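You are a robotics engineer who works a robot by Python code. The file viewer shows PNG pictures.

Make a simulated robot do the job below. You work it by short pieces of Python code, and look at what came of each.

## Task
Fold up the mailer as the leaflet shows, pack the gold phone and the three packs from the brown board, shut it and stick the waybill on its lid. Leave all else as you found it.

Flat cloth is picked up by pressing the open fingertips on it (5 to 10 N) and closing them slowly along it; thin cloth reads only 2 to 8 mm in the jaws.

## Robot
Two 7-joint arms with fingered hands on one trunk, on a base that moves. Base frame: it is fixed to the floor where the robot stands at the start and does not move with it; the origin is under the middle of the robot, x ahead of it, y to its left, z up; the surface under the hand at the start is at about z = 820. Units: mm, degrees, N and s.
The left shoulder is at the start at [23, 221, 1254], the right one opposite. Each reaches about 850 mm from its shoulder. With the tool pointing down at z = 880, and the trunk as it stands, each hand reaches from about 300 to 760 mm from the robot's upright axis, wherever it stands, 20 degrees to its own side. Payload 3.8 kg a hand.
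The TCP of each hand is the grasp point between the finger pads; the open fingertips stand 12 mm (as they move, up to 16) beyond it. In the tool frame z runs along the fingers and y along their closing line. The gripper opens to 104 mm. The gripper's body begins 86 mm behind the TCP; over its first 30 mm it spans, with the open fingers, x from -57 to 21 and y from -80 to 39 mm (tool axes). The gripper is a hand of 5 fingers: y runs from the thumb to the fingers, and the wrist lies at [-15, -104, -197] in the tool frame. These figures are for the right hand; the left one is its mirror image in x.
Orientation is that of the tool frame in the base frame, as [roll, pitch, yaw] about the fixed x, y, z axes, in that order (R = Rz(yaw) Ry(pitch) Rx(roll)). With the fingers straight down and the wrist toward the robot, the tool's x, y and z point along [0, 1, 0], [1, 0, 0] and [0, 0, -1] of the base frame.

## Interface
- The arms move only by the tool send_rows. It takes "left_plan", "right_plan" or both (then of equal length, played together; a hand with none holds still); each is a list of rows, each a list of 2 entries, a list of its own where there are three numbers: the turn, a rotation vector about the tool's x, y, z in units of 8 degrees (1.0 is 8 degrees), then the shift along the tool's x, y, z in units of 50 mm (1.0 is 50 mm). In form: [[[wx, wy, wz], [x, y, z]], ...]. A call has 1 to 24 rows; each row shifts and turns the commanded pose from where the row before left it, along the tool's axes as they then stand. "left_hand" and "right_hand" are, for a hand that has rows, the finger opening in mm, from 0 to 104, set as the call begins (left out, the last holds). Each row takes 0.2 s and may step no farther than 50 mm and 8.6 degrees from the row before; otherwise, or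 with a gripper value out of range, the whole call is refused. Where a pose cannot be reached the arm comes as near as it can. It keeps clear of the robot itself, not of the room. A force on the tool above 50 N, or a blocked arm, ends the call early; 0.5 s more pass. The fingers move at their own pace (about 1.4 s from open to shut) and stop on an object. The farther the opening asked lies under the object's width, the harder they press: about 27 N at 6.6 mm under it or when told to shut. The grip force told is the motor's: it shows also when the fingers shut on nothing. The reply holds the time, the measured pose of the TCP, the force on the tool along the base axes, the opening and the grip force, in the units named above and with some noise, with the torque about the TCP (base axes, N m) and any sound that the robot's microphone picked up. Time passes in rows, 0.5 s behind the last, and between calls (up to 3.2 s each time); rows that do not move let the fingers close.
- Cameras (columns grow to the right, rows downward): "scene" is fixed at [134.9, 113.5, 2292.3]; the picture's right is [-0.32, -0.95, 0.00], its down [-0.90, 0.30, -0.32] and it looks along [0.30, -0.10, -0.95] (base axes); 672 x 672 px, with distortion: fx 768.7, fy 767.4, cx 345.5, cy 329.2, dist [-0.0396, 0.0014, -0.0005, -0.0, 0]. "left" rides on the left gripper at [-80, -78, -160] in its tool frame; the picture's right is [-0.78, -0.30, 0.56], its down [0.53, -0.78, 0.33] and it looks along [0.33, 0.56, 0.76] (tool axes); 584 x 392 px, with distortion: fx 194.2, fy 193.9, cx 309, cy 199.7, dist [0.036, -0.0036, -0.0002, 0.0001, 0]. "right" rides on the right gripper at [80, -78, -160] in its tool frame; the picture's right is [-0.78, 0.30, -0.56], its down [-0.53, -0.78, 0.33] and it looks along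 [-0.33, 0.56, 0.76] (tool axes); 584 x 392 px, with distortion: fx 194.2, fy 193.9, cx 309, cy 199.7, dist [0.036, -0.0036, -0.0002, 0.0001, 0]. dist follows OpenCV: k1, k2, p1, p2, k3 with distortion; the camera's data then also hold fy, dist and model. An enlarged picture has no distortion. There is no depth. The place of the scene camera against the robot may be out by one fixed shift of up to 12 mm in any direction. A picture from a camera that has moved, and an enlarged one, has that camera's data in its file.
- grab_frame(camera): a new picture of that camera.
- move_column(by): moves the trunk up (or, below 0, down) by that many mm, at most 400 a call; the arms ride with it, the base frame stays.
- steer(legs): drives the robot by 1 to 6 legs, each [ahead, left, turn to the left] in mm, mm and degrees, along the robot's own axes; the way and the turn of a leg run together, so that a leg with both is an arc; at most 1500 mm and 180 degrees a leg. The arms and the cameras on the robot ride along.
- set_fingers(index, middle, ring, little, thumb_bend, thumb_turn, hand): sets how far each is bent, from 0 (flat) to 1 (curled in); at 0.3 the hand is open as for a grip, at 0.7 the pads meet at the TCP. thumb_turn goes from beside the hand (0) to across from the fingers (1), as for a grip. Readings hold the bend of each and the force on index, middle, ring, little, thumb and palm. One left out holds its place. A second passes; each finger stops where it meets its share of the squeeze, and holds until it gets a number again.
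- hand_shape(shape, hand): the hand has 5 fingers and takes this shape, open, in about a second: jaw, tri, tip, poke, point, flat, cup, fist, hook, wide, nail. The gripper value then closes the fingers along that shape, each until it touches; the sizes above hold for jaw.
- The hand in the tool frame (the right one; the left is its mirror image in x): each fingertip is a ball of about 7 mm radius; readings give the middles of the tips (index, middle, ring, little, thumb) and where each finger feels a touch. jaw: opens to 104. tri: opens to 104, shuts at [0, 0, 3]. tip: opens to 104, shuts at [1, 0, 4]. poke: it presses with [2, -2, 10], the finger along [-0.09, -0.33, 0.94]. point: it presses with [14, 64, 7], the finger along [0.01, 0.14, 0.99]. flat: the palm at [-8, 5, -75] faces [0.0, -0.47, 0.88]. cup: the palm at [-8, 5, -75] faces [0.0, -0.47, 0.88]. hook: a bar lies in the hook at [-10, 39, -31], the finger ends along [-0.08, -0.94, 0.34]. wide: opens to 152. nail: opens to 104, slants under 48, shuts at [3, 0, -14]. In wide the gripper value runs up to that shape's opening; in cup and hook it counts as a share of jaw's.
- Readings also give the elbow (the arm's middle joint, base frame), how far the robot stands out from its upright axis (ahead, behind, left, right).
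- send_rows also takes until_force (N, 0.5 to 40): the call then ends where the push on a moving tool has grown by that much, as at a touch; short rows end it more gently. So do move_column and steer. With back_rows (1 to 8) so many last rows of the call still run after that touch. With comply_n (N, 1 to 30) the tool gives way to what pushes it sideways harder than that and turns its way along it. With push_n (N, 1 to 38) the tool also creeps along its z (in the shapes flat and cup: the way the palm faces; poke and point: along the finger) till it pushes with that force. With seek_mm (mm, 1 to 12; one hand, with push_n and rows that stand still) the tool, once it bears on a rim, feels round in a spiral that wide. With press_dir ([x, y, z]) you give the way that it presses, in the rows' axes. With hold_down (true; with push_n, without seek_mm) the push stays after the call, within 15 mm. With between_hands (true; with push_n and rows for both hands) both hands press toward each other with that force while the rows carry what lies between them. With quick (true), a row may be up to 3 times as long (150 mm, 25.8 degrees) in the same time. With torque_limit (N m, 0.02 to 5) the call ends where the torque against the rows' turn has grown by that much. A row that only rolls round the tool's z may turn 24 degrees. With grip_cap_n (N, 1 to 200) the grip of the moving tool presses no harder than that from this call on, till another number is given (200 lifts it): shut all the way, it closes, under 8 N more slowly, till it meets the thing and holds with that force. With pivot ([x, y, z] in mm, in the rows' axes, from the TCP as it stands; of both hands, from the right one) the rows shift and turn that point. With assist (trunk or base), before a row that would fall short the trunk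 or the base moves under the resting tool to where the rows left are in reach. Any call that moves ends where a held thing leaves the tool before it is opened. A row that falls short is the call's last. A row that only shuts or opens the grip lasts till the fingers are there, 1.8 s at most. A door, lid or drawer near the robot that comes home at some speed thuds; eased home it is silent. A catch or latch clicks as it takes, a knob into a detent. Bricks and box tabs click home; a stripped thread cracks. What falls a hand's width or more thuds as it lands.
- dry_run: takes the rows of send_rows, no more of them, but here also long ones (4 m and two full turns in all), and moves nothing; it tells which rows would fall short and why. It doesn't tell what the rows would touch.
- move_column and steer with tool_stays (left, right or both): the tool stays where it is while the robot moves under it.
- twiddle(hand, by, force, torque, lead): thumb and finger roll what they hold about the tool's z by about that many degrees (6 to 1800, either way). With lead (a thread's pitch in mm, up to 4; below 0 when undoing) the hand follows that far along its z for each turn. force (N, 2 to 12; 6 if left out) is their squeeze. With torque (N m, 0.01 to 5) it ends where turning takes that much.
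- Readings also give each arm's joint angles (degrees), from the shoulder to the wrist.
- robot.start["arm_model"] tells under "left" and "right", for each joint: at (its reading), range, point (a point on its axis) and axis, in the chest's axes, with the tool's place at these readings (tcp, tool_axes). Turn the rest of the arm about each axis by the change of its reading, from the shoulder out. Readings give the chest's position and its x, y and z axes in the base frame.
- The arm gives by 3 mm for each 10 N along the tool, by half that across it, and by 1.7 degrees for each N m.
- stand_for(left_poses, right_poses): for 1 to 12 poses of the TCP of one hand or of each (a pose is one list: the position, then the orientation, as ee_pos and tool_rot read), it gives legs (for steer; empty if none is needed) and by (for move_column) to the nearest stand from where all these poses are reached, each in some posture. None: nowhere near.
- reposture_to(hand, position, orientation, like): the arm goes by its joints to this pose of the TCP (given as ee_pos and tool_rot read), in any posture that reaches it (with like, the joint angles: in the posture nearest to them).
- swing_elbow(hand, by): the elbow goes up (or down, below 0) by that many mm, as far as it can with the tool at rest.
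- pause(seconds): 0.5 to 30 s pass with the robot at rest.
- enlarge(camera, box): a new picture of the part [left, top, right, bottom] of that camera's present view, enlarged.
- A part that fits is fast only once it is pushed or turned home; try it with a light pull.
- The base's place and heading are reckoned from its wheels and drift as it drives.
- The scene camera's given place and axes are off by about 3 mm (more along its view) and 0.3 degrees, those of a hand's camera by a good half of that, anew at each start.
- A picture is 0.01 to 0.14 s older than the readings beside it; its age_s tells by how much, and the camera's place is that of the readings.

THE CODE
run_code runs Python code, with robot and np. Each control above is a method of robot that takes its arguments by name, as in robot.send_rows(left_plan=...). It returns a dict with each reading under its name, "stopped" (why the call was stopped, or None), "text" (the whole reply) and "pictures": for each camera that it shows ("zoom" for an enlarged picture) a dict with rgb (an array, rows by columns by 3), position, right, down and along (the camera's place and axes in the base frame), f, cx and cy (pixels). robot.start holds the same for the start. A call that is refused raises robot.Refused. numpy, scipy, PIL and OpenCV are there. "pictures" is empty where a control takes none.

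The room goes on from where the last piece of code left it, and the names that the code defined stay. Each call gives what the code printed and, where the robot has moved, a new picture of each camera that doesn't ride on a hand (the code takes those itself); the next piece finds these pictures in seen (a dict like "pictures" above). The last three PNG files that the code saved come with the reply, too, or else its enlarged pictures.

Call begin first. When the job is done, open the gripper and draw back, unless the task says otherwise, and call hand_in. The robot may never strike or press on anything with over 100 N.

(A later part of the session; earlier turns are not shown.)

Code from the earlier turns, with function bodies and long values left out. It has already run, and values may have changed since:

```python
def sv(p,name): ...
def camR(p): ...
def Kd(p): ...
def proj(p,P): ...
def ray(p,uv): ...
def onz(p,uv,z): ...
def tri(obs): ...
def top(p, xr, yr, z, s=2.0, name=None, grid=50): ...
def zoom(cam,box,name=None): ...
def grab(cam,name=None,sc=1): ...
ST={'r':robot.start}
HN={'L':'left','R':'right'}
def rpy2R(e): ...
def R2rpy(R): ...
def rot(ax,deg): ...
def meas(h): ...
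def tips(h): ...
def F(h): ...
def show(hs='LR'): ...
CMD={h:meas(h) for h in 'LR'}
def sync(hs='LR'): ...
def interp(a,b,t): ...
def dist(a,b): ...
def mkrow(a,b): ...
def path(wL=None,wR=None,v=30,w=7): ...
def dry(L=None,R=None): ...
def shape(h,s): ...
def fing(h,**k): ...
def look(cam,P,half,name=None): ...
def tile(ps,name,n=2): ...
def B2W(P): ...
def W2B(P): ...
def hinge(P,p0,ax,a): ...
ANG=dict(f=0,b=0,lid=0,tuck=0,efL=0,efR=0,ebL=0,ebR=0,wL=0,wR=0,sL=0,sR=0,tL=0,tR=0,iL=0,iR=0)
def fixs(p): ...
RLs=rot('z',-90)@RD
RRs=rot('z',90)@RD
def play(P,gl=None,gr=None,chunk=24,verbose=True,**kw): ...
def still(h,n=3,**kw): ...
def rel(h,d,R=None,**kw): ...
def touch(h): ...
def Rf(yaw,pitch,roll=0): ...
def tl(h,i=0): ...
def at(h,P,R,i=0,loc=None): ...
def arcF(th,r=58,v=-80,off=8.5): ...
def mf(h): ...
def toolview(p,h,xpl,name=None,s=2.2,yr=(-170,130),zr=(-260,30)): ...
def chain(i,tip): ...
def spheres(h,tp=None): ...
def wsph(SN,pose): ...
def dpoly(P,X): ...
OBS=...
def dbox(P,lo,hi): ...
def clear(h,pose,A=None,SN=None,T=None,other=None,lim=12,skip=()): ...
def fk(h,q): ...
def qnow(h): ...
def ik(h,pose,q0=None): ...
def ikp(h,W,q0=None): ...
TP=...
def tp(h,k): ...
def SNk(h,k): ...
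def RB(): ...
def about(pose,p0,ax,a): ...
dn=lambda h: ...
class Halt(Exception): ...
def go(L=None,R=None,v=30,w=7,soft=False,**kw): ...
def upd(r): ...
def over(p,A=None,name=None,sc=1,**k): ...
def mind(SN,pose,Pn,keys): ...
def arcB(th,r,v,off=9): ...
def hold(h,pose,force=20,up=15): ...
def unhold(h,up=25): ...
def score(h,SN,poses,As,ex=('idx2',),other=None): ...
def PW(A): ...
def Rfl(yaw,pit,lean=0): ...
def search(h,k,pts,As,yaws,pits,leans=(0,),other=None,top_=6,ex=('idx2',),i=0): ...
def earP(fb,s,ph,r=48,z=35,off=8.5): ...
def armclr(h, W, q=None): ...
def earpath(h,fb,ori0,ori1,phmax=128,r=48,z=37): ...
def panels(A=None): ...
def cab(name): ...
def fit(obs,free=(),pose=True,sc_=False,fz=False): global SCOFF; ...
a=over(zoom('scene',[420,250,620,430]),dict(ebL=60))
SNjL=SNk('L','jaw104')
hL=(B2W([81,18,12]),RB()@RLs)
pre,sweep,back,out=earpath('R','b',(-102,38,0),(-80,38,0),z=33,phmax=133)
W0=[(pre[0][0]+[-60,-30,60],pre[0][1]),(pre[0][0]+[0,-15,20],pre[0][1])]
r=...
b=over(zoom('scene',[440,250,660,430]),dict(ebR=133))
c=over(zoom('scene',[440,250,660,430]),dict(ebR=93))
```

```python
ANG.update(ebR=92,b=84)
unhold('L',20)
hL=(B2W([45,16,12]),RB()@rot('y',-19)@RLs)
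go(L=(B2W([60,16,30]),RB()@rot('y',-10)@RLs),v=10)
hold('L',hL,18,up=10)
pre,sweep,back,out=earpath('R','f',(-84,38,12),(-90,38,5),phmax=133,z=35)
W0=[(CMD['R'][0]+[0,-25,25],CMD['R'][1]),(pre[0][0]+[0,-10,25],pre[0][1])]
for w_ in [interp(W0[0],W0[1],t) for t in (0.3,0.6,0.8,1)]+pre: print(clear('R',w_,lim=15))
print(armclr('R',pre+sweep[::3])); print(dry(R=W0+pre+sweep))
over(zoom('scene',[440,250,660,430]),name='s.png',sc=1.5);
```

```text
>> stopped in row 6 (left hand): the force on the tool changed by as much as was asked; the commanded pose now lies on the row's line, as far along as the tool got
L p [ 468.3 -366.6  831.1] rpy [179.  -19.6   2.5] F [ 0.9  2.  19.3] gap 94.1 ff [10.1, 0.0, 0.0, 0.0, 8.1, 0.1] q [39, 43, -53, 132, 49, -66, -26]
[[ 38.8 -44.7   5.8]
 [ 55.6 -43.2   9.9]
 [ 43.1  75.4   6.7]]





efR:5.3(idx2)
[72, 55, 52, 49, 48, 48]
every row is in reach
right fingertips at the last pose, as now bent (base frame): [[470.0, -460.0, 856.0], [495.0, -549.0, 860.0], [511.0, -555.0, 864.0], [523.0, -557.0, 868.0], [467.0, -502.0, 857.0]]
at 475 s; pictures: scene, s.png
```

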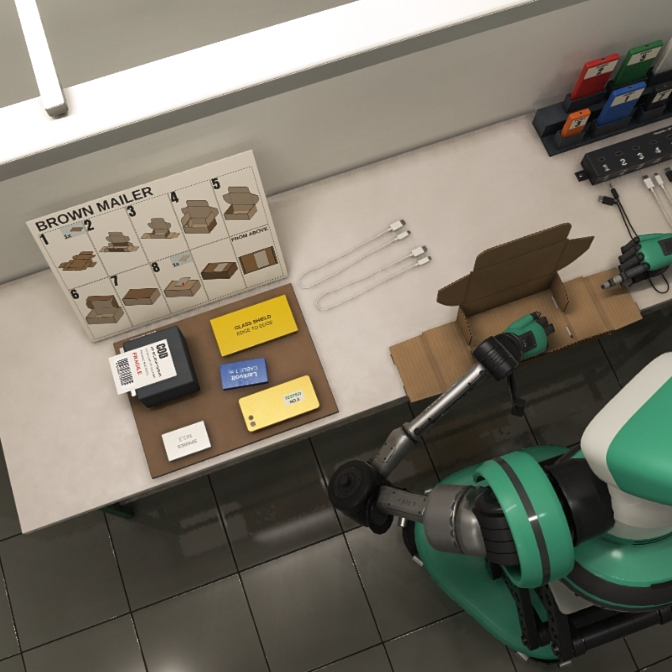

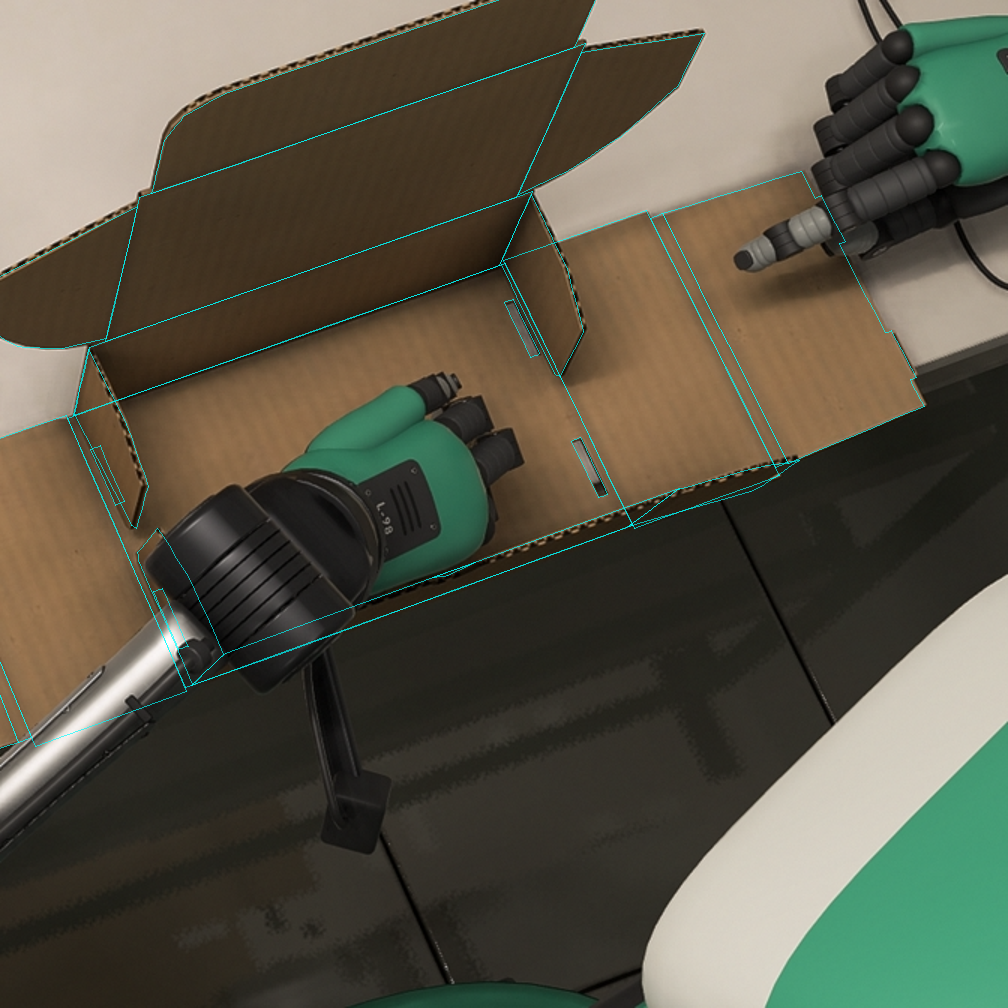

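```python
go(R=W0+pre,v=15)
r=go(R=sweep[:6],v=5,until_force=5); still('R',3); print(mf('R'),touch('R'),ST['r']['right_finger forces'])
if not r['stopped']:
    r=go(R=sweep[6:],v=5,until_force=5); still('R',3); print(mf('R'),touch('R'),ST['r']['right_finger forces'])
b=over(zoom('scene',[440,250,660,430]),dict(efR=133))
if not r['stopped']: go(R=back+out,v=10)
c=over(zoom('scene',[440,250,660,430]),dict(efR=93)); tile([b,c],'s.png')
over(grab('right'),dict(efR=93),name='r.png',sc=2);
```

```text
[-0.9 -0.8  0.1] [[9.5, 68.8, 4.9], None, None, None, None] [0.8, 0.0, 0.0, 0.1, 0.1, 0.0]
[ 0.6 -0.8  0.2] [[18.1, 67.9, 6.3], None, None, None, None] [0.8, 0.0, 0.0, 0.2, 0.0, 0.0]
at 495 s; pictures: scene, s.png, r.png
```

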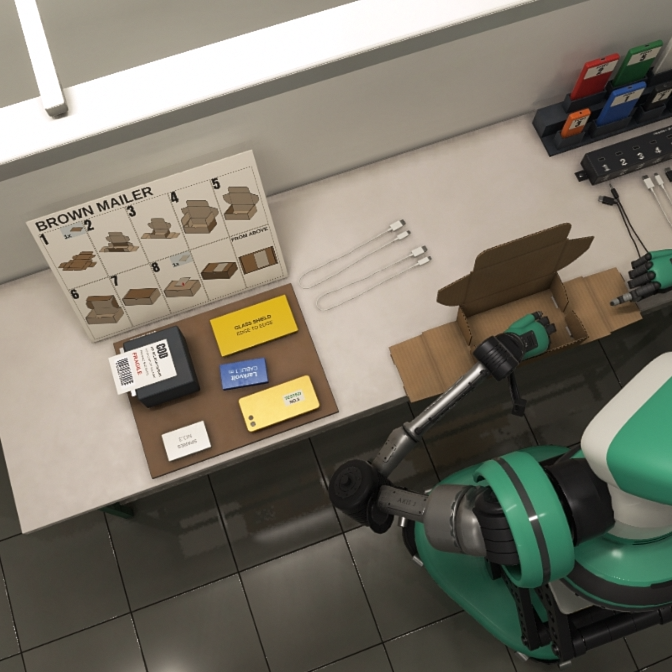

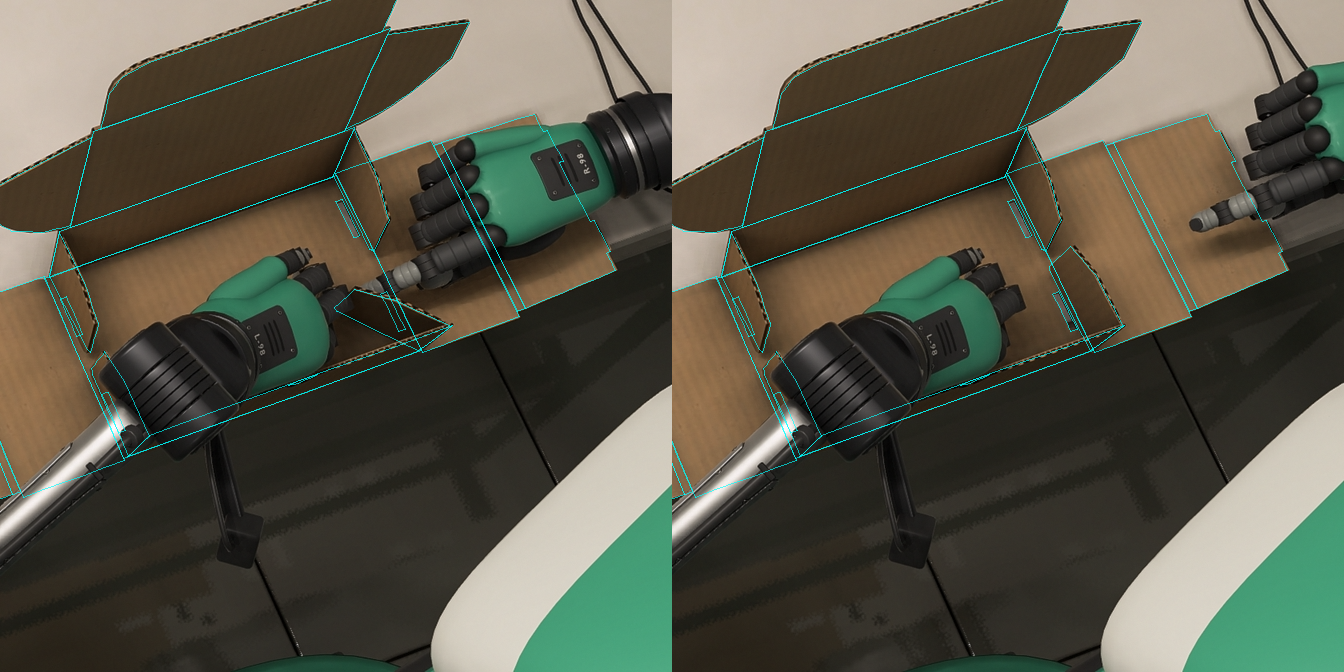

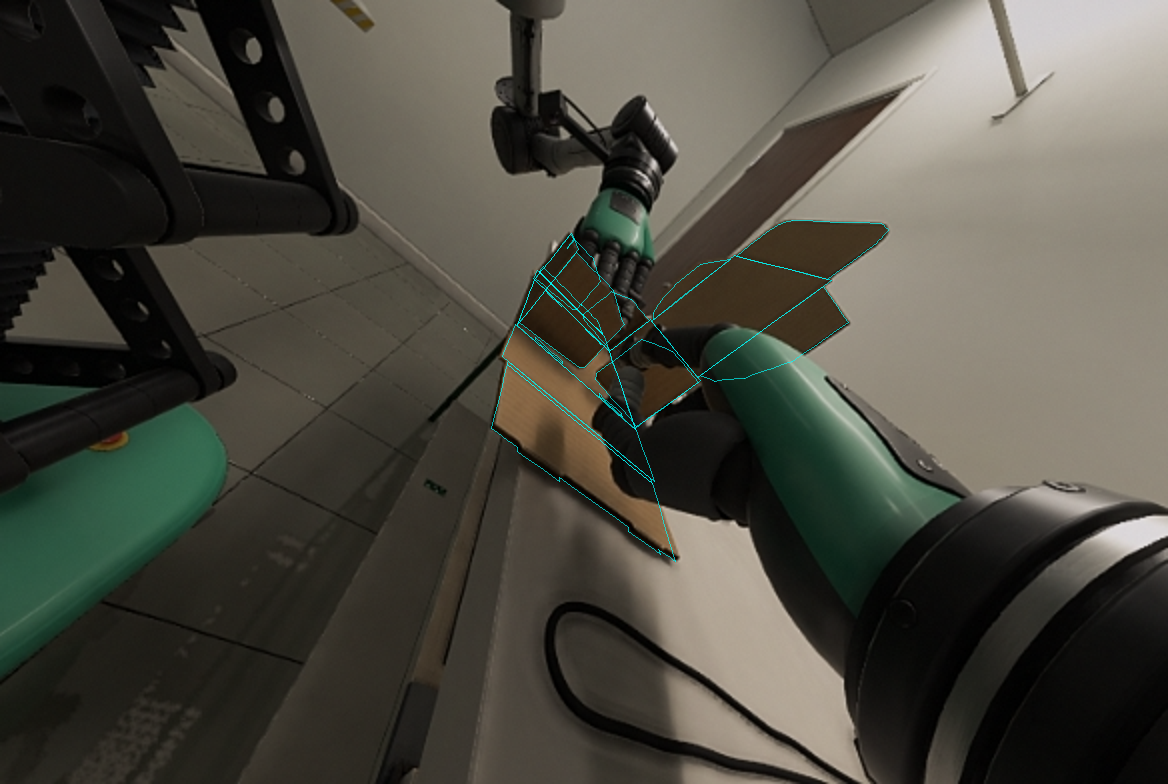

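```python
ANG.update(efR=92,f=85)
unhold('L',20)
go(L=(B2W([60,30,32]),RB()@RLs),v=10,gl=66); still('L',4,gl=66); print(ST['r']['left_fingertips'])
hL=(B2W([60,44,12]),RB()@RLs); print(clear('L',hL,lim=15))
hold('L',hL,18,up=10)
def sideP(s,th,r,u,off=9):
    t=np.radians(th); return B2W([u,s*(107.5+r*np.cos(t)+off*np.sin(t)),r*np.sin(t)-off*np.cos(t)])
OBS['table']=([455,-1200,780],[960,600,819.5])
SNr=SNk('R','point'); lr=tp('R','point')[0]
KS=[(-4,112,13,25,50,12),(6,112,13,25,50,12),(15,112,15,25,50,12),(25,114,20,35,50,11),(35,116,28,50,50,11),(45,118,38,65,50,10),(55,118,48,78,48,9),(70,112,55,85,45,9),(80,105,55,88,45,9),(90,100,55,88,45,9)]
KF=[at('R',sideP(-1,th,r_,u,off),Rfl(yaw,pit),loc=lr) for th,r_,u,yaw,pit,off in KS]
for k,w_ in zip(KS,KF): print(k[0],clear('R',w_,dict(sR=max(0,k[0])),SNr,lim=12))
W0=[at('R',B2W([20,-290,70]),Rfl(70,40),loc=lr),at('R',B2W([-35,-240,50]),Rfl(35,48),loc=lr),at('R',B2W([-25,-228,-20]),Rfl(25,50),loc=lr)]
for w_ in W0: print(clear('R',w_,None,SNr,lim=20))
print(dry(R=W0+KF)); print(armclr('R',W0+KF))
```

```text
[[-6.7, 39.9, 4.3], [11.5, 41.2, 3.4], [26.8, 41.2, -0.3], [42.8, 42.4, -12.5], [0.0, -40.9, 3.6]]
base:-0.5(idx2) table:3.5(idx2) efL:8.1(thb1) ebL:10.8(thb1)
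  >> stopped in row 6 (left hand): the force on the tool changed by as much as was asked; the commanded pose now lies on the row's line, as far along as the tool got
  !! off {'L': array([13.4,  0.3])}
L p [ 485.3 -337.3  835.5] rpy [179.9  -0.1   1.9] F [ 0.7  1.1 17.7] gap 67.1 ff [0.4, 7.6, 0.0, 0.0, 9.7, 0.0] q [45, 41, -47, 118, 75, -76, -31]
[[54.9  3.6  8.8]
 [73.1  2.4  9.7]
 [61.5 84.4  9.3]]
-4 table:2.8(idx2) iR:3.1(idx1)
6 iR:-2.9(idx1) table:3.1(idx2)
15 iR:-2.9(idx1)
25 iR:-2.6(idx1)
35 iR:1.9(idx1)
45 iR:1.8(idx2)
55 iR:0.8(idx2)
70 iR:0.8(idx2)
80 iR:0.8(idx2)
90 iR:0.8(idx2)



every row is in reach
right fingertips at the last pose, as now bent (base frame): [[485.0, -498.0, 921.0], [507.0, -588.0, 913.0], [523.0, -594.0, 915.0], [535.0, -597.0, 918.0], [481.0, -539.0, 918.0]]
[83, 210, 221, 183, 183, 182, 152, 101, 54, 57, 81, 81, 79]
at 505 s; pictures: scene
```

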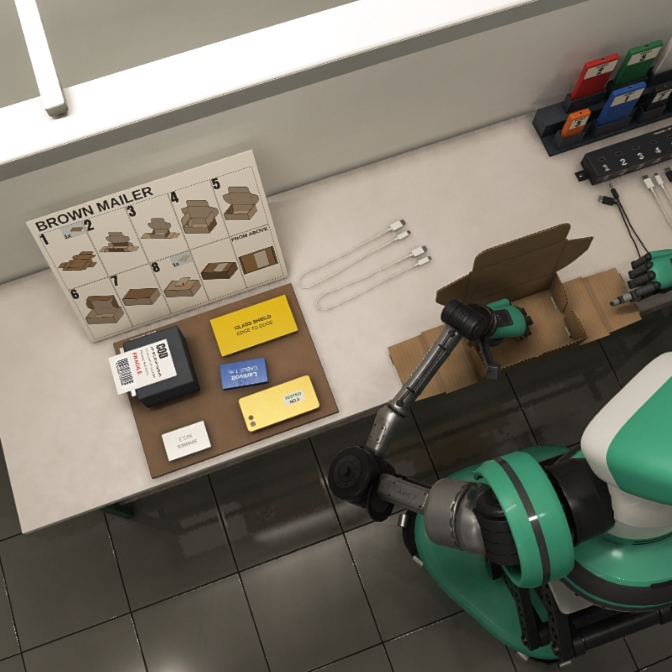

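```python
over(zoom('scene',[440,250,660,430]),name='s0.png',sc=1.2)
go(R=W0,v=20); r=go(R=KF[0],v=5,until_force=3); print(W2B(tips('R')[0]))
if not r['stopped']: r=go(R=KF[1:6],v=5,w=3,until_force=5)
still('R',3); print(mf('R'),touch('R'),ST['r']['right_finger forces'],W2B(tips('R')[0]))
over(zoom('scene',[440,250,660,430]),dict(sR=45),name='s.png',sc=1.2); over(grab('right'),dict(sR=45),name='r.png',sc=2);
```

```text
[  14.1 -217.4  -20.3]
[-0.  -0.7 -0.5] [[18.7, 68.1, 5.4], None, None, None, None] [1.0, 0.1, 0.0, 0.1, 0.0, 0.0] [  37.9 -196.2   74.6]
at 519 s; pictures: scene, s0.png, s.png, r.png
```

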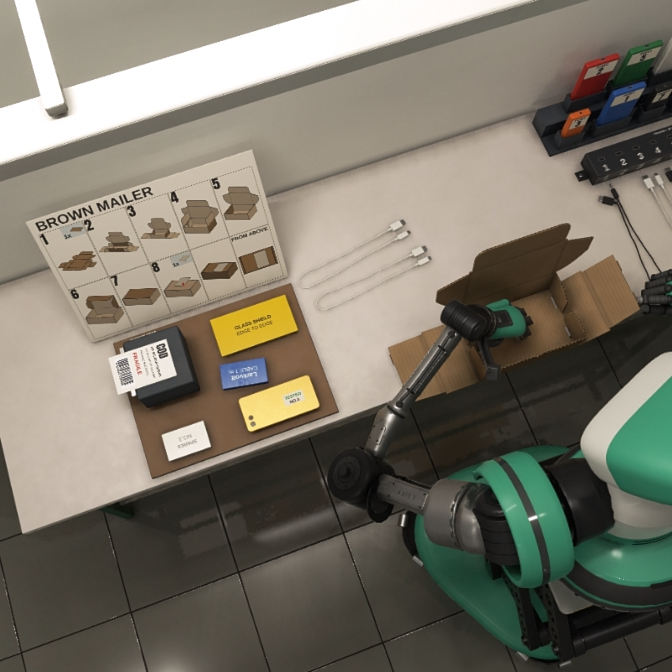

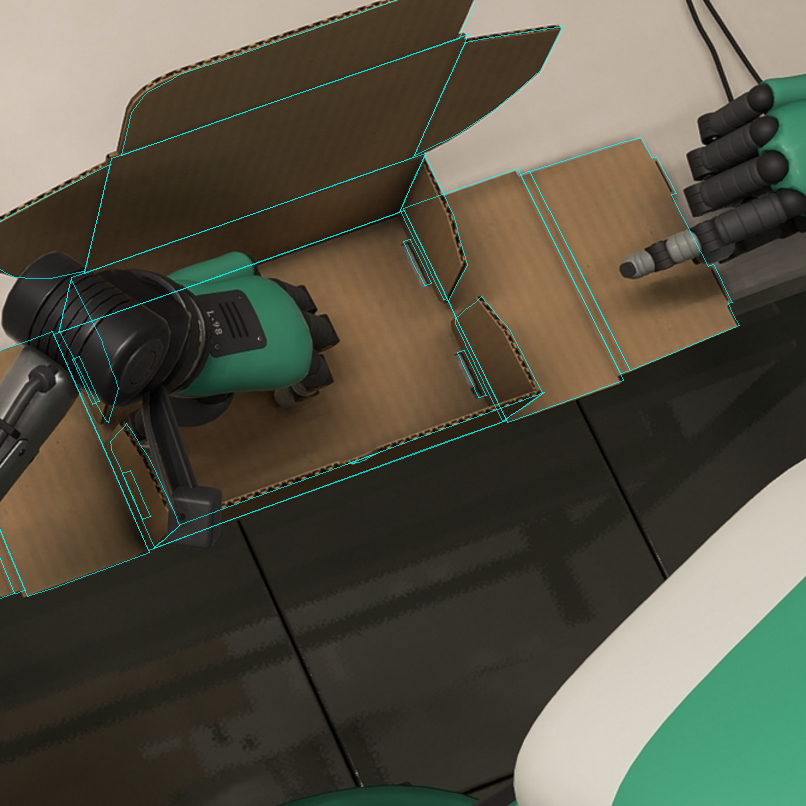

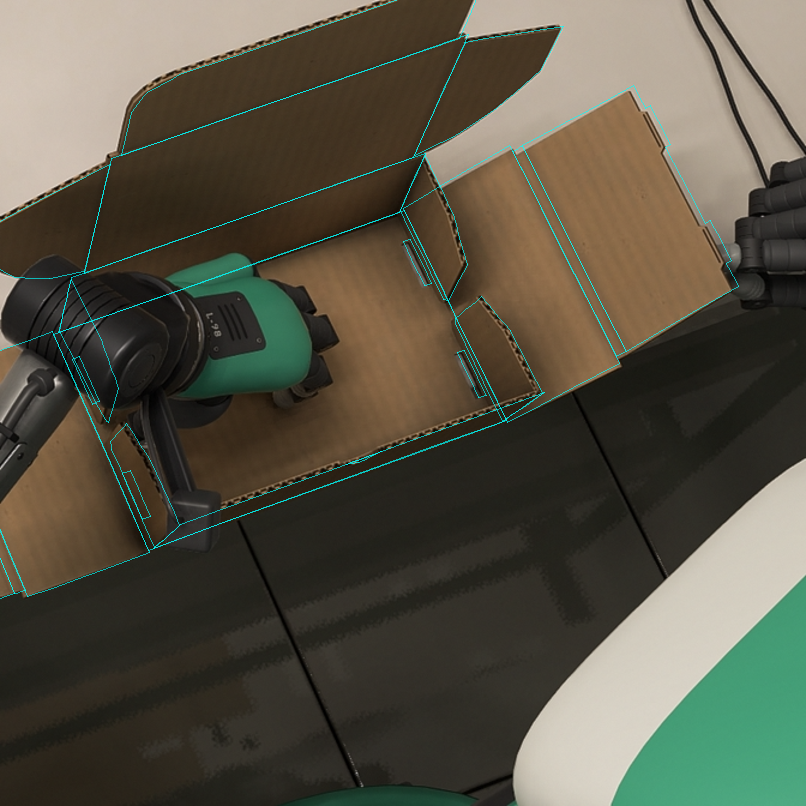

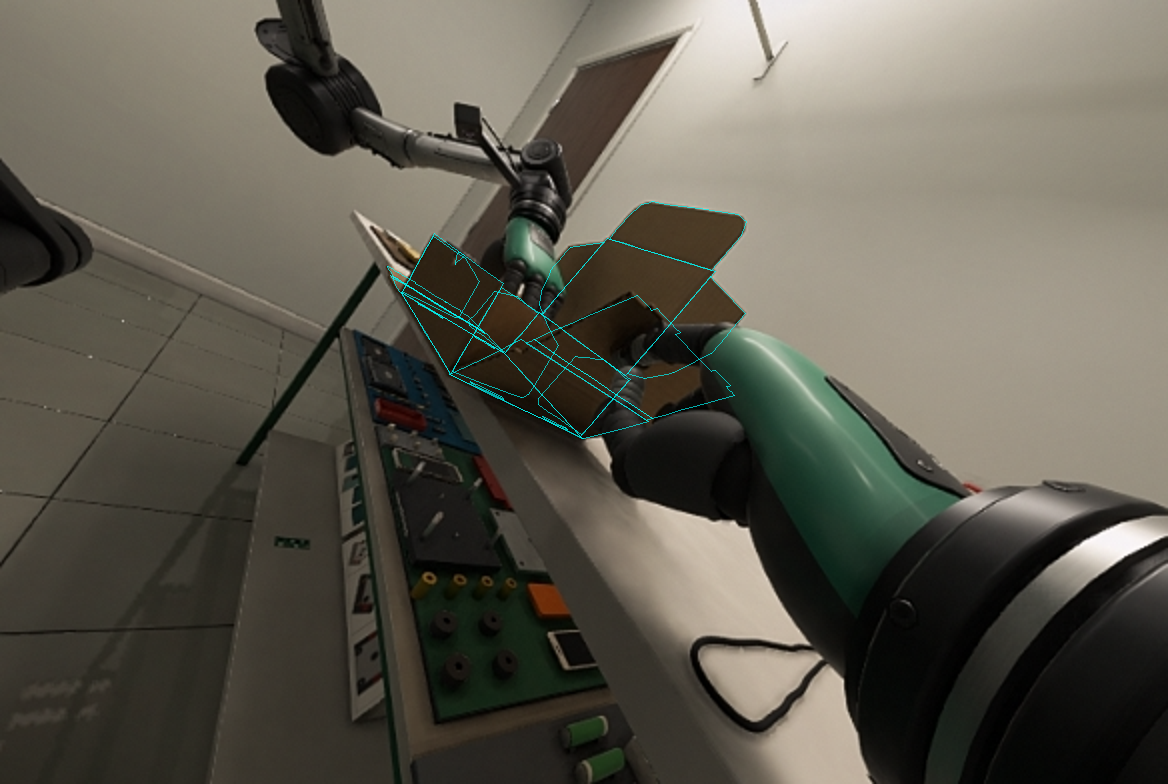

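```python
def innP(s,psi,r,u,off=9,th=90,ft=0.5):
    a0=np.radians(th); a1=np.radians(th+psi*ft); a2=np.radians(th+psi)
    P=np.array([107.5+71.5*np.cos(a0),71.5*np.sin(a0)])+6*np.array([np.cos(a1),np.sin(a1)])+r*np.array([np.cos(a2),np.sin(a2)])+off*np.array([np.sin(a2),-np.cos(a2)])
    return B2W([u,s*P[0],P[1]])
K2=[at('R',sideP(-1,th,118,u,9),Rfl(yaw,pit),loc=lr) for th,u,yaw,pit in ((55,48,78,48),(70,55,85,45),(80,58,88,45),(90,60,88,45))]
r=go(R=K2,v=6,w=3,until_force=5); still('R',3); print(mf('R'),ST['r']['right_finger forces'],W2B(tips('R')[0]))
a=over(zoom('scene',[440,230,660,430]),dict(sR=90))
K3=[at('R',innP(-1,ps_,45,60),Rfl(88,pit),loc=lr) for ps_,pit in ((15,42),(30,38),(45,33),(60,28),(75,22),(90,16))]
for ps_,w_ in zip((15,30,45,60,75,90),K3): print(ps_,clear('R',w_,dict(sR=90,tR=ps_/2,iR=ps_/2),SNr,other=wsph(spheres('L'),meas('L'))))
if not r['stopped']: r=go(R=K3[:4],v=5,w=3,until_force=6)
still('R',3); print(mf('R'),ST['r']['right_finger forces'],W2B(tips('R')[0]))
b=over(zoom('scene',[440,230,660,430]),dict(sR=90,tR=30,iR=30)); tile([a,b],'s.png')
over(look('right',B2W([5,-100,75]),70),dict(sR=90,tR=30,iR=30),name='r.png',sc=2,only=['sR','tR','iR']);
over(look('left',B2W([5,-100,75]),70),dict(sR=90,tR=30,iR=30),name='l.png',sc=2,only=['sR','tR','iR']);
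```

```text
[-0.3 -0.7 -0.2] [0.6, 0.1, 0.1, 0.0, 0.0, 0.1] [  58.1 -116.5  117.3]
15 iR:0.8(idx2)
30 iR:0.8(idx2)
45 iR:0.8(idx2)
60 iR:0.8(idx2)
75 iR:0.8(idx2)
90 iR:0.8(idx2)
[-0.6 -1.4  1.5] [2.0, 0.0, 0.0, 0.0, 0.0, 0.1] [ 60.6 -70.3 107.3]
at 528 s; pictures: scene, s.png, r.png, l.png
```

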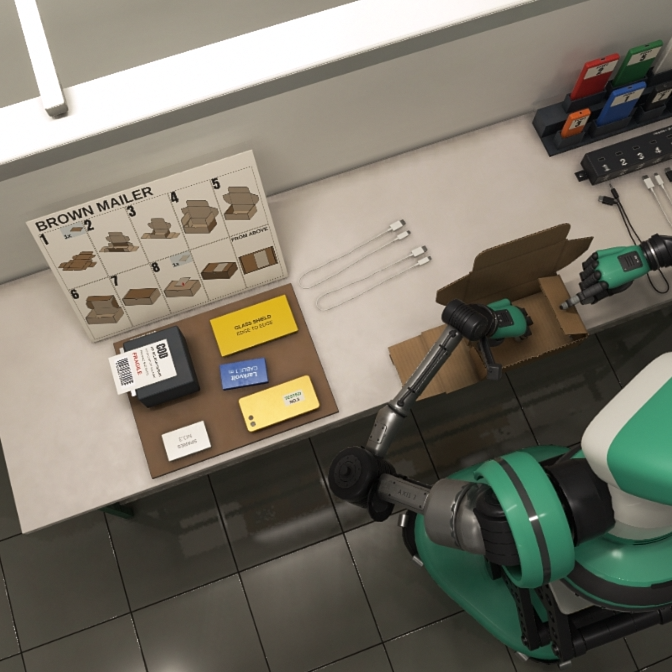

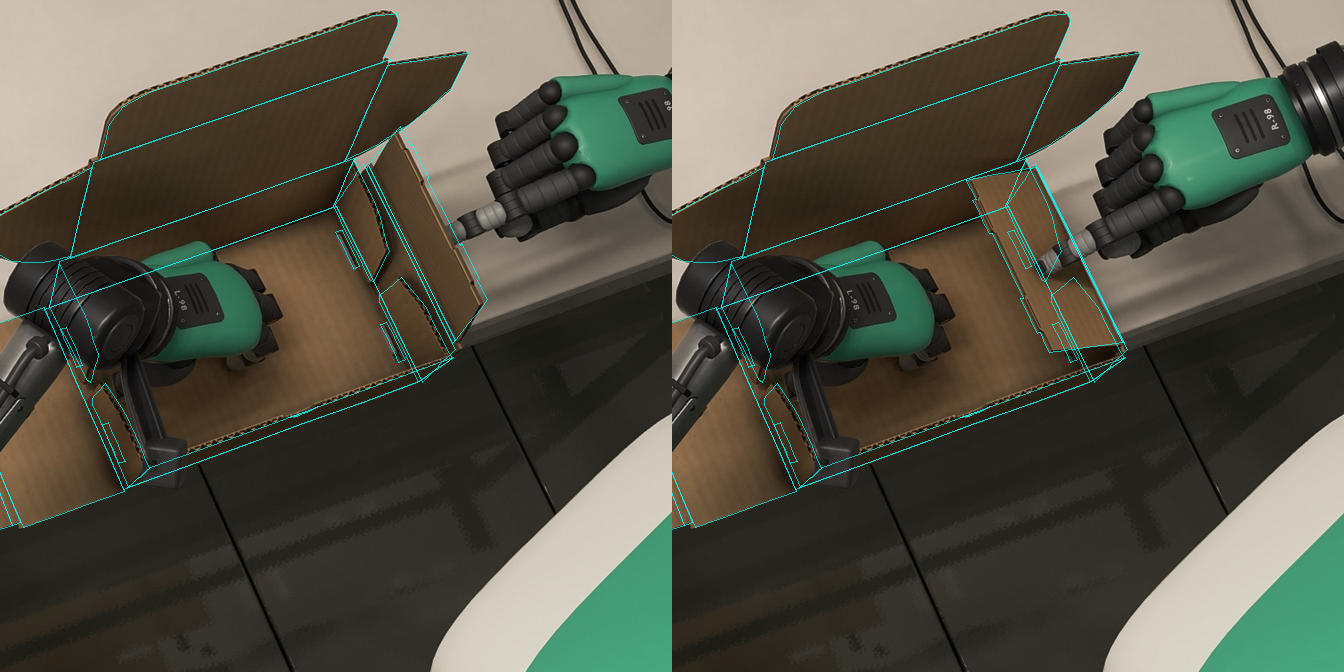

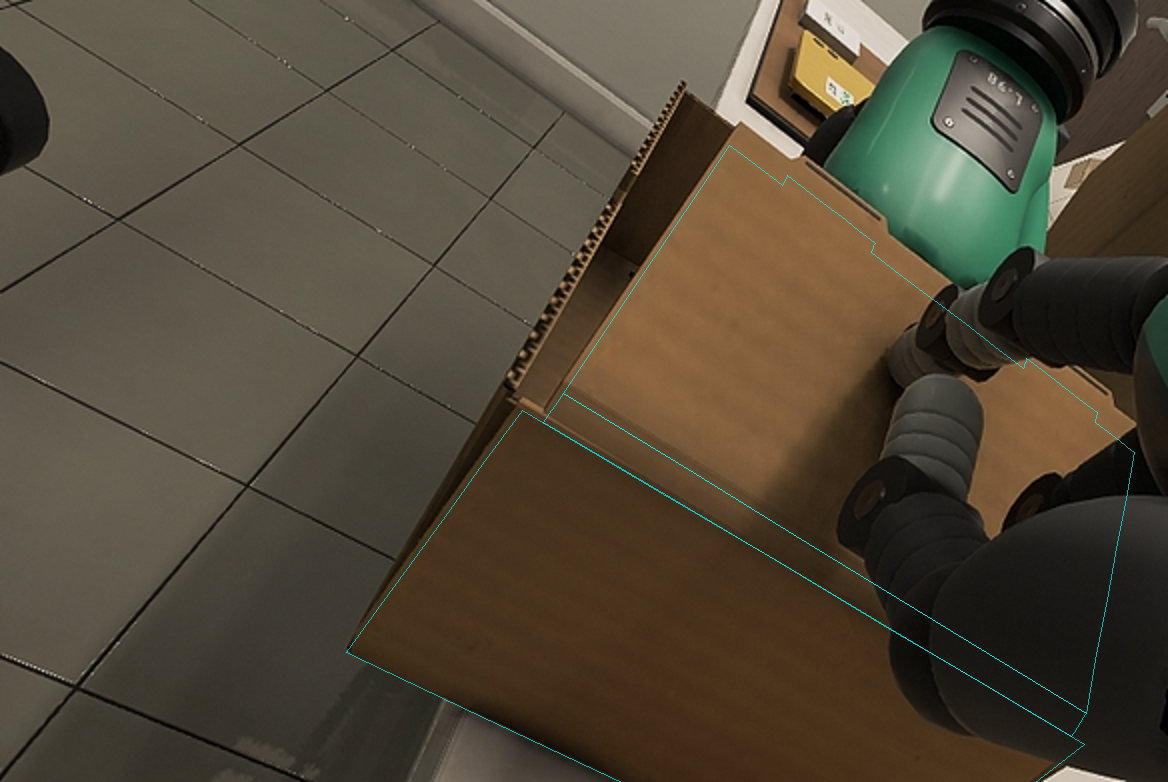

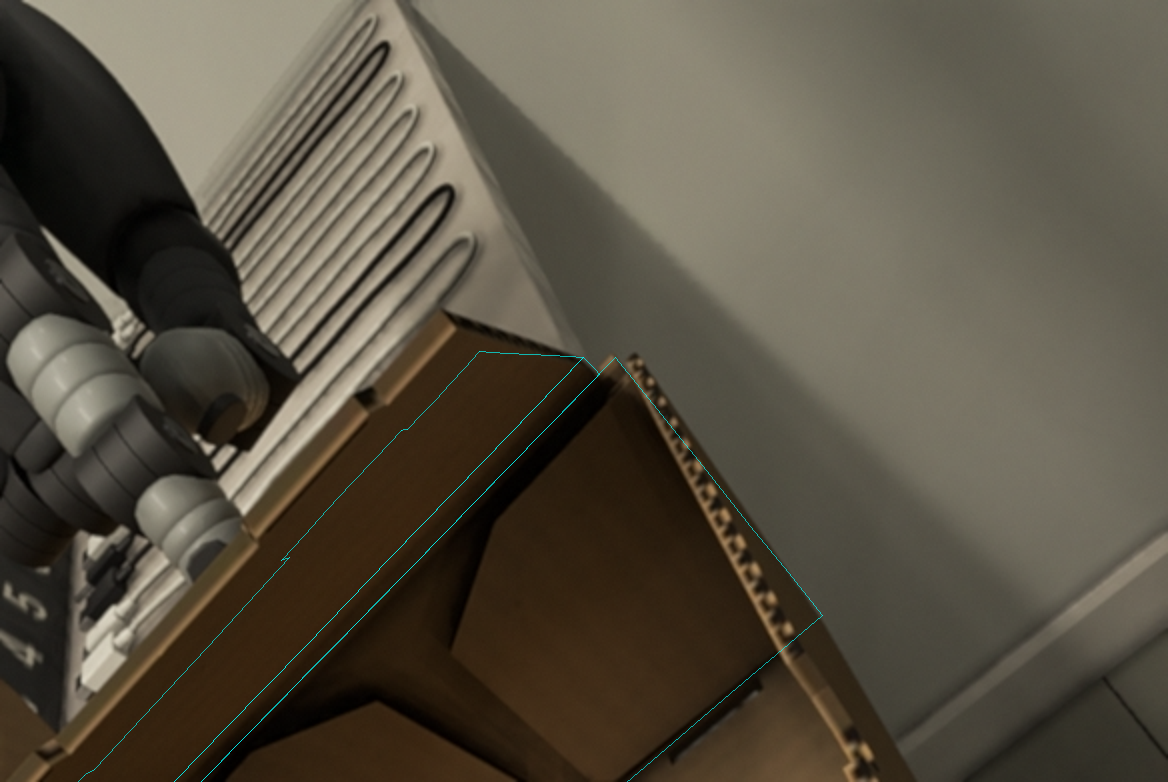

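```python
K4=[at('R',innP(-1,ps_,45,60),Rfl(88,pit),loc=lr) for ps_,pit in ((75,22),(90,14),(102,8))]
r=go(R=K4,v=5,w=3,until_force=6); still('R',3); print(mf('R'),ST['r']['right_finger forces'],W2B(tips('R')[0]))
a=over(look('right',B2W([5,-100,75]),70),dict(sR=90,tR=51,iR=51),only=['sR','tR','iR'])
b=over(look('left',B2W([5,-100,75]),70),dict(sR=90,tR=51,iR=51),only=['sR','tR','iR']); tile([a,b],'a.png')
go(R=[at('R',B2W([60,-62,95]),Rfl(88,12),loc=lr),at('R',B2W([60,-80,120]),Rfl(88,15),loc=lr),at('R',B2W([60,-95,160]),Rfl(88,20),loc=lr)],v=8)
over(zoom('scene',[440,230,660,430]),dict(sR=62,tR=35,iR=35),name='s.png',sc=1.5); over(grab('right'),dict(sR=62,tR=35,iR=35),name='r.png',sc=2);
```

```text
[0.2 0.1 1.9] [2.0, 0.1, 0.1, 0.0, 0.1, 0.0] [ 59.7 -56.4  73.8]
at 534 s; pictures: scene, a.png, s.png, r.png
```

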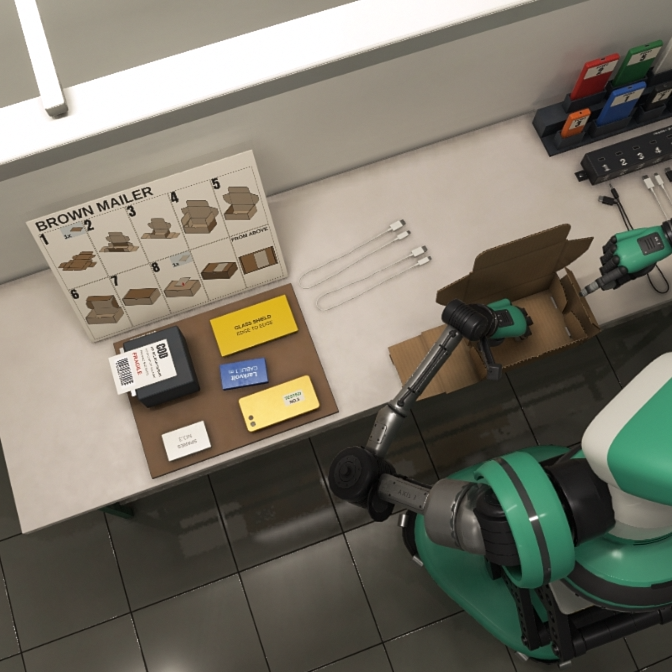

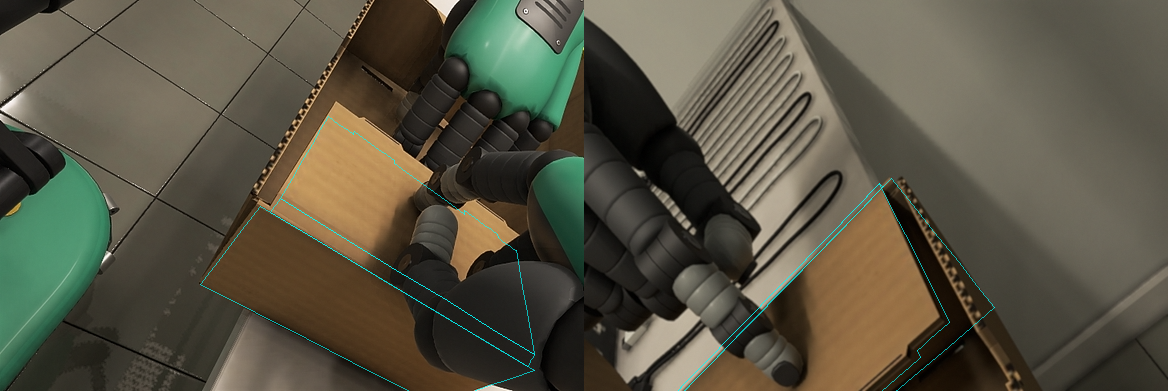

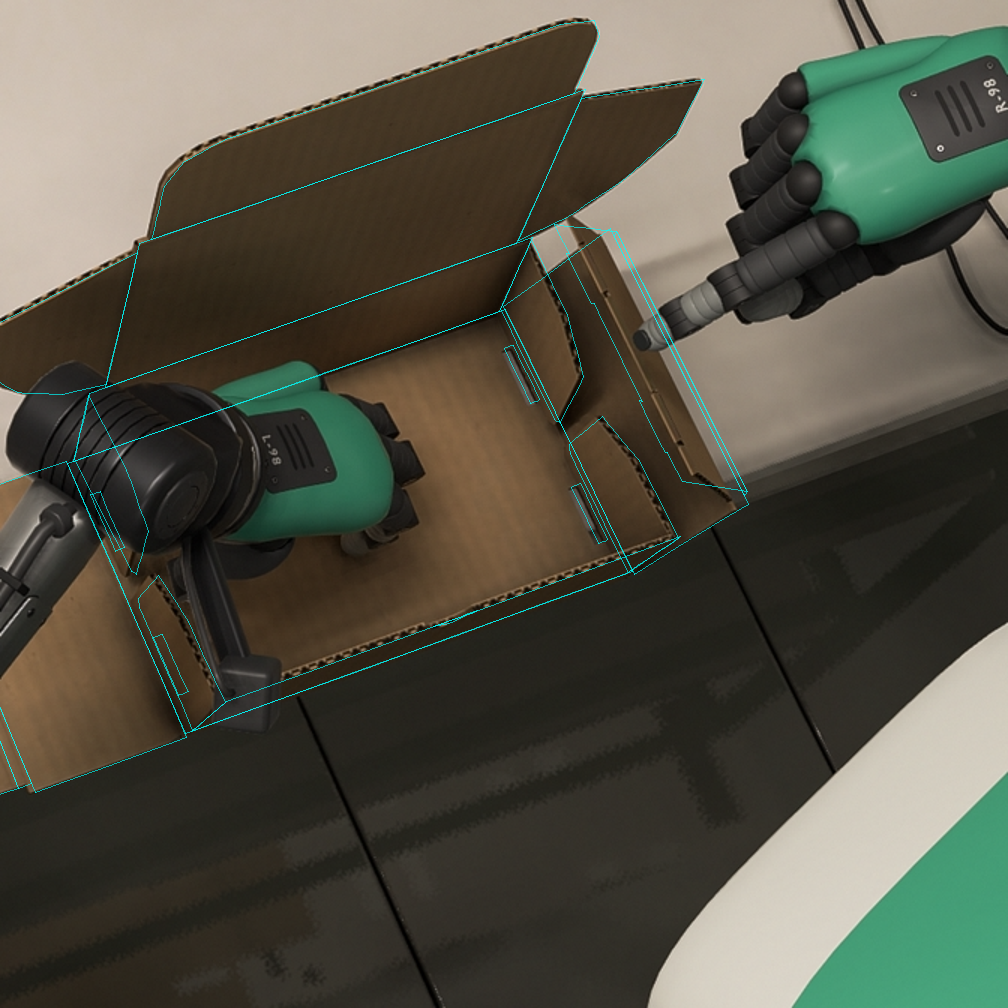

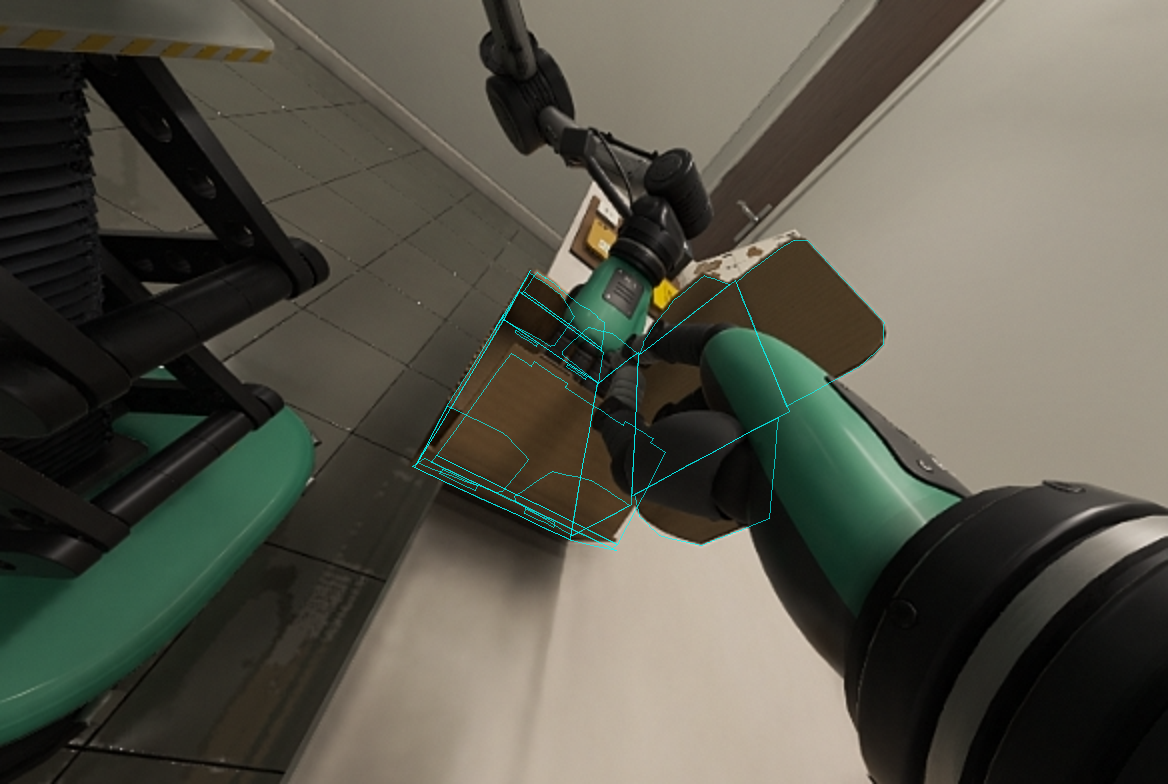

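```python
def jawtips(h,g):
    t=np.array(TP['jaw0'],float)*(1-g/104)+np.array(TP['jaw104'],float)*(g/104); t[:4,2]=np.array([3.8,4.2,0,-12-7*(g/104)**2])
    if h=='L': t[:,0]*=-1
    return t
def rollkeys(h,u=50):
    s=1 if h=='L' else -1; K=[]
    def mk(Fp,pit,g):
        R=Rfl(-90*s,pit); l=np.array([0,7.3+g/2,4]); return (B2W([u,s*Fp[0],Fp[1]])-R@l,R)
    def nom(ps_,r=45): 
        P=W2B(innP(s,ps_,r,u,off=8.5)); return np.array([s*P[1],P[2]])
    K.append((None,mk((150,135),35,104),104)); K.append((None,mk((128,120),35,104),104))
    K.append((45,mk(nom(45),33,104),104)); K.append((65,mk(nom(65),30,104),104)); K.append((80,mk(nom(80),24,80),80))
    for ps_,tv,tz in ((92,122,57),(104,119,54),(116,118,51),(128,117.5,47),(140,117.5,42),(152,117.5,37),(163,117.5,33),(172,117.5,31)):
        Fp=nom(ps_); d=np.array([tv-Fp[0],Fp[1]-tz]); g=np.linalg.norm(d)-15; pit=np.degrees(np.arctan2(d[1],d[0]))
        K.append((ps_,mk(Fp,pit,g),g))
    return K
K=rollkeys('R'); oth=wsph(spheres('L'),meas('L'))
for ps_,w_,g in K:
    A=dict(sR=66,tR=28,iR=28) if ps_ is None else dict(sR=90,tR=ps_/2,iR=ps_/2)
    print(ps_,round(g),W2B(w_[0]),clear('R',w_,A,spheres('R',jawtips('R',g)),other=oth,lim=8))
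print(dry(R=[k[1] for k in K]))
```

```text
None 104 [  50.  -200.9  104.3] 
None 104 [  50.  -178.9   89.3] 
45 104 [  50.  -131.3   85.9] iR:0.3(mid2)
65 104 [  50.  -120.4   77.1] iR:0.0(mid2)
80 80 [  50.  -105.6   76.7] iR:-0.1(mid2)
92 54 [ 50.  -91.3  73.6] iR:-0.1(mid2) sR:6.7(thb2)
104 50 [ 50.  -89.   67.2] iR:-0.1(mid2) sR:3.6(thb2)
116 46 [ 50.  -88.7  60.8] iR:-0.2(mid2) sR:2.4(thb2) efR:7.3(thb2)
128 41 [ 50.  -89.7  54.1] iR:-0.2(mid2) sR:1.8(thb2) efR:6.7(thb2)
140 36 [ 50.  -92.   47.3] iR:-0.2(mid2) sR:1.7(thb2) efR:6.6(thb2)
152 29 [ 50.  -95.1  41.1] iR:-0.2(mid2) sR:1.7(thb2) efR:6.5(thb2)
163 22 [ 50.  -98.6  36.4] iR:-0.1(mid2) sR:1.6(thb2) efR:6.5(thb2)
172 16 [  50.  -101.6   33.7] iR:-0.1(mid2) sR:1.6(thb2) efR:6.4(thb2)
every row is in reach
right fingertips at the last pose, as now bent (base frame): [[465.0, -421.0, 849.0], [489.0, -485.0, 912.0], [505.0, -487.0, 919.0], [517.0, -487.0, 923.0], [462.0, -451.0, 879.0]]
at 534 s; pictures: scene
```

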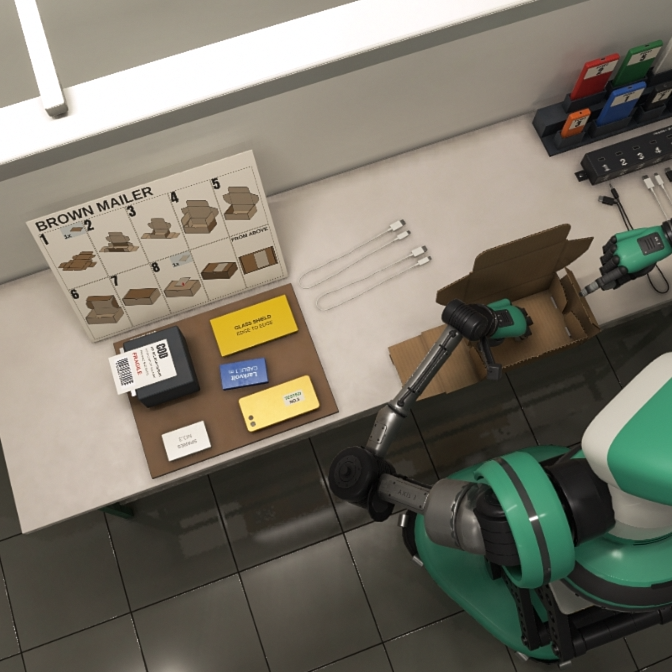

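```python
def roll(h,K,lim=7):
    for ps_,w_,g in K:
        r=go(**{h:w_},v=5,w=3,until_force=lim)
        if r['stopped']: print('stopped at',ps_); return False
        still(h,3,**{('gl' if h=='L' else 'gr'):float(g)})
        print(ps_,'F',mf(h),'ff',ST['r'][HN[h]+'_finger forces'],'gap',ST['r'][HN[h]+'_finger_gap'],W2B(tips(h))[[1,4],1:].ravel())
    return True
go(R=(K[0][1][0]+[0,-5,45],K[0][1][1]),v=15); shape('R','jaw'); still('R',4,gr=104)
go(R=[K[0][1],K[1][1]],v=10)
ok=roll('R',K[2:9])
a=over(look('right',B2W([25,-90,60]),80),dict(sR=90,tR=64,iR=64),only=['sR','tR','iR'])
b=over(look('left',B2W([45,-90,50]),80),dict(sR=90,tR=64,iR=64),only=['sR','tR','iR']); tile([a,b],'a.png')
over(zoom('scene',[490,260,630,400]),dict(sR=90,tR=64,iR=64),name='s.png',sc=1.5);
```

```text
45 F [-0.2 -0.2  0.1] ff [0.0, 0.5, 0.1, 0.0, 0.1, 0.0] gap 101.3 [ -78.9  112.2 -179.5   50.3]
65 F [ 0.3 -0.   0.7] ff [0.0, 0.8, 0.0, 0.0, 0.1, 0.0] gap 101.4 [ -66.8  101.5 -171.6   44.7]
80 F [ 0.3 -0.1  1. ] ff [0.0, 0.8, 0.0, 0.0, 0.1, 0.0] gap 82.5 [ -61.2   91.5 -148.3   54.3]
92 F [-0.  -0.7  0.9] ff [0.1, 1.1, 0.0, 0.0, 0.0, 0.0] gap 54.3 [ -58.2   81.3 -123.9   56.7]
104 F [ 0.1 -0.6  1.1] ff [0.0, 1.2, 0.1, 0.1, 0.0, 0.0] gap 50.6 [ -56.    73.  -118.    54.9]
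116 F [-0.   0.7  1.7] ff [0.1, 1.8, 0.0, 0.0, 0.0, 0.1] gap 45.6 [ -58.7   62.3 -120.4   51.5]
128 F [0.1 0.8 1.6] ff [0.3, 1.6, 0.0, 0.1, 0.0, 0.0] gap 42.5 [ -61.2   53.2 -118.7   47.2]
at 555 s; pictures: scene, a.png, s.png
```

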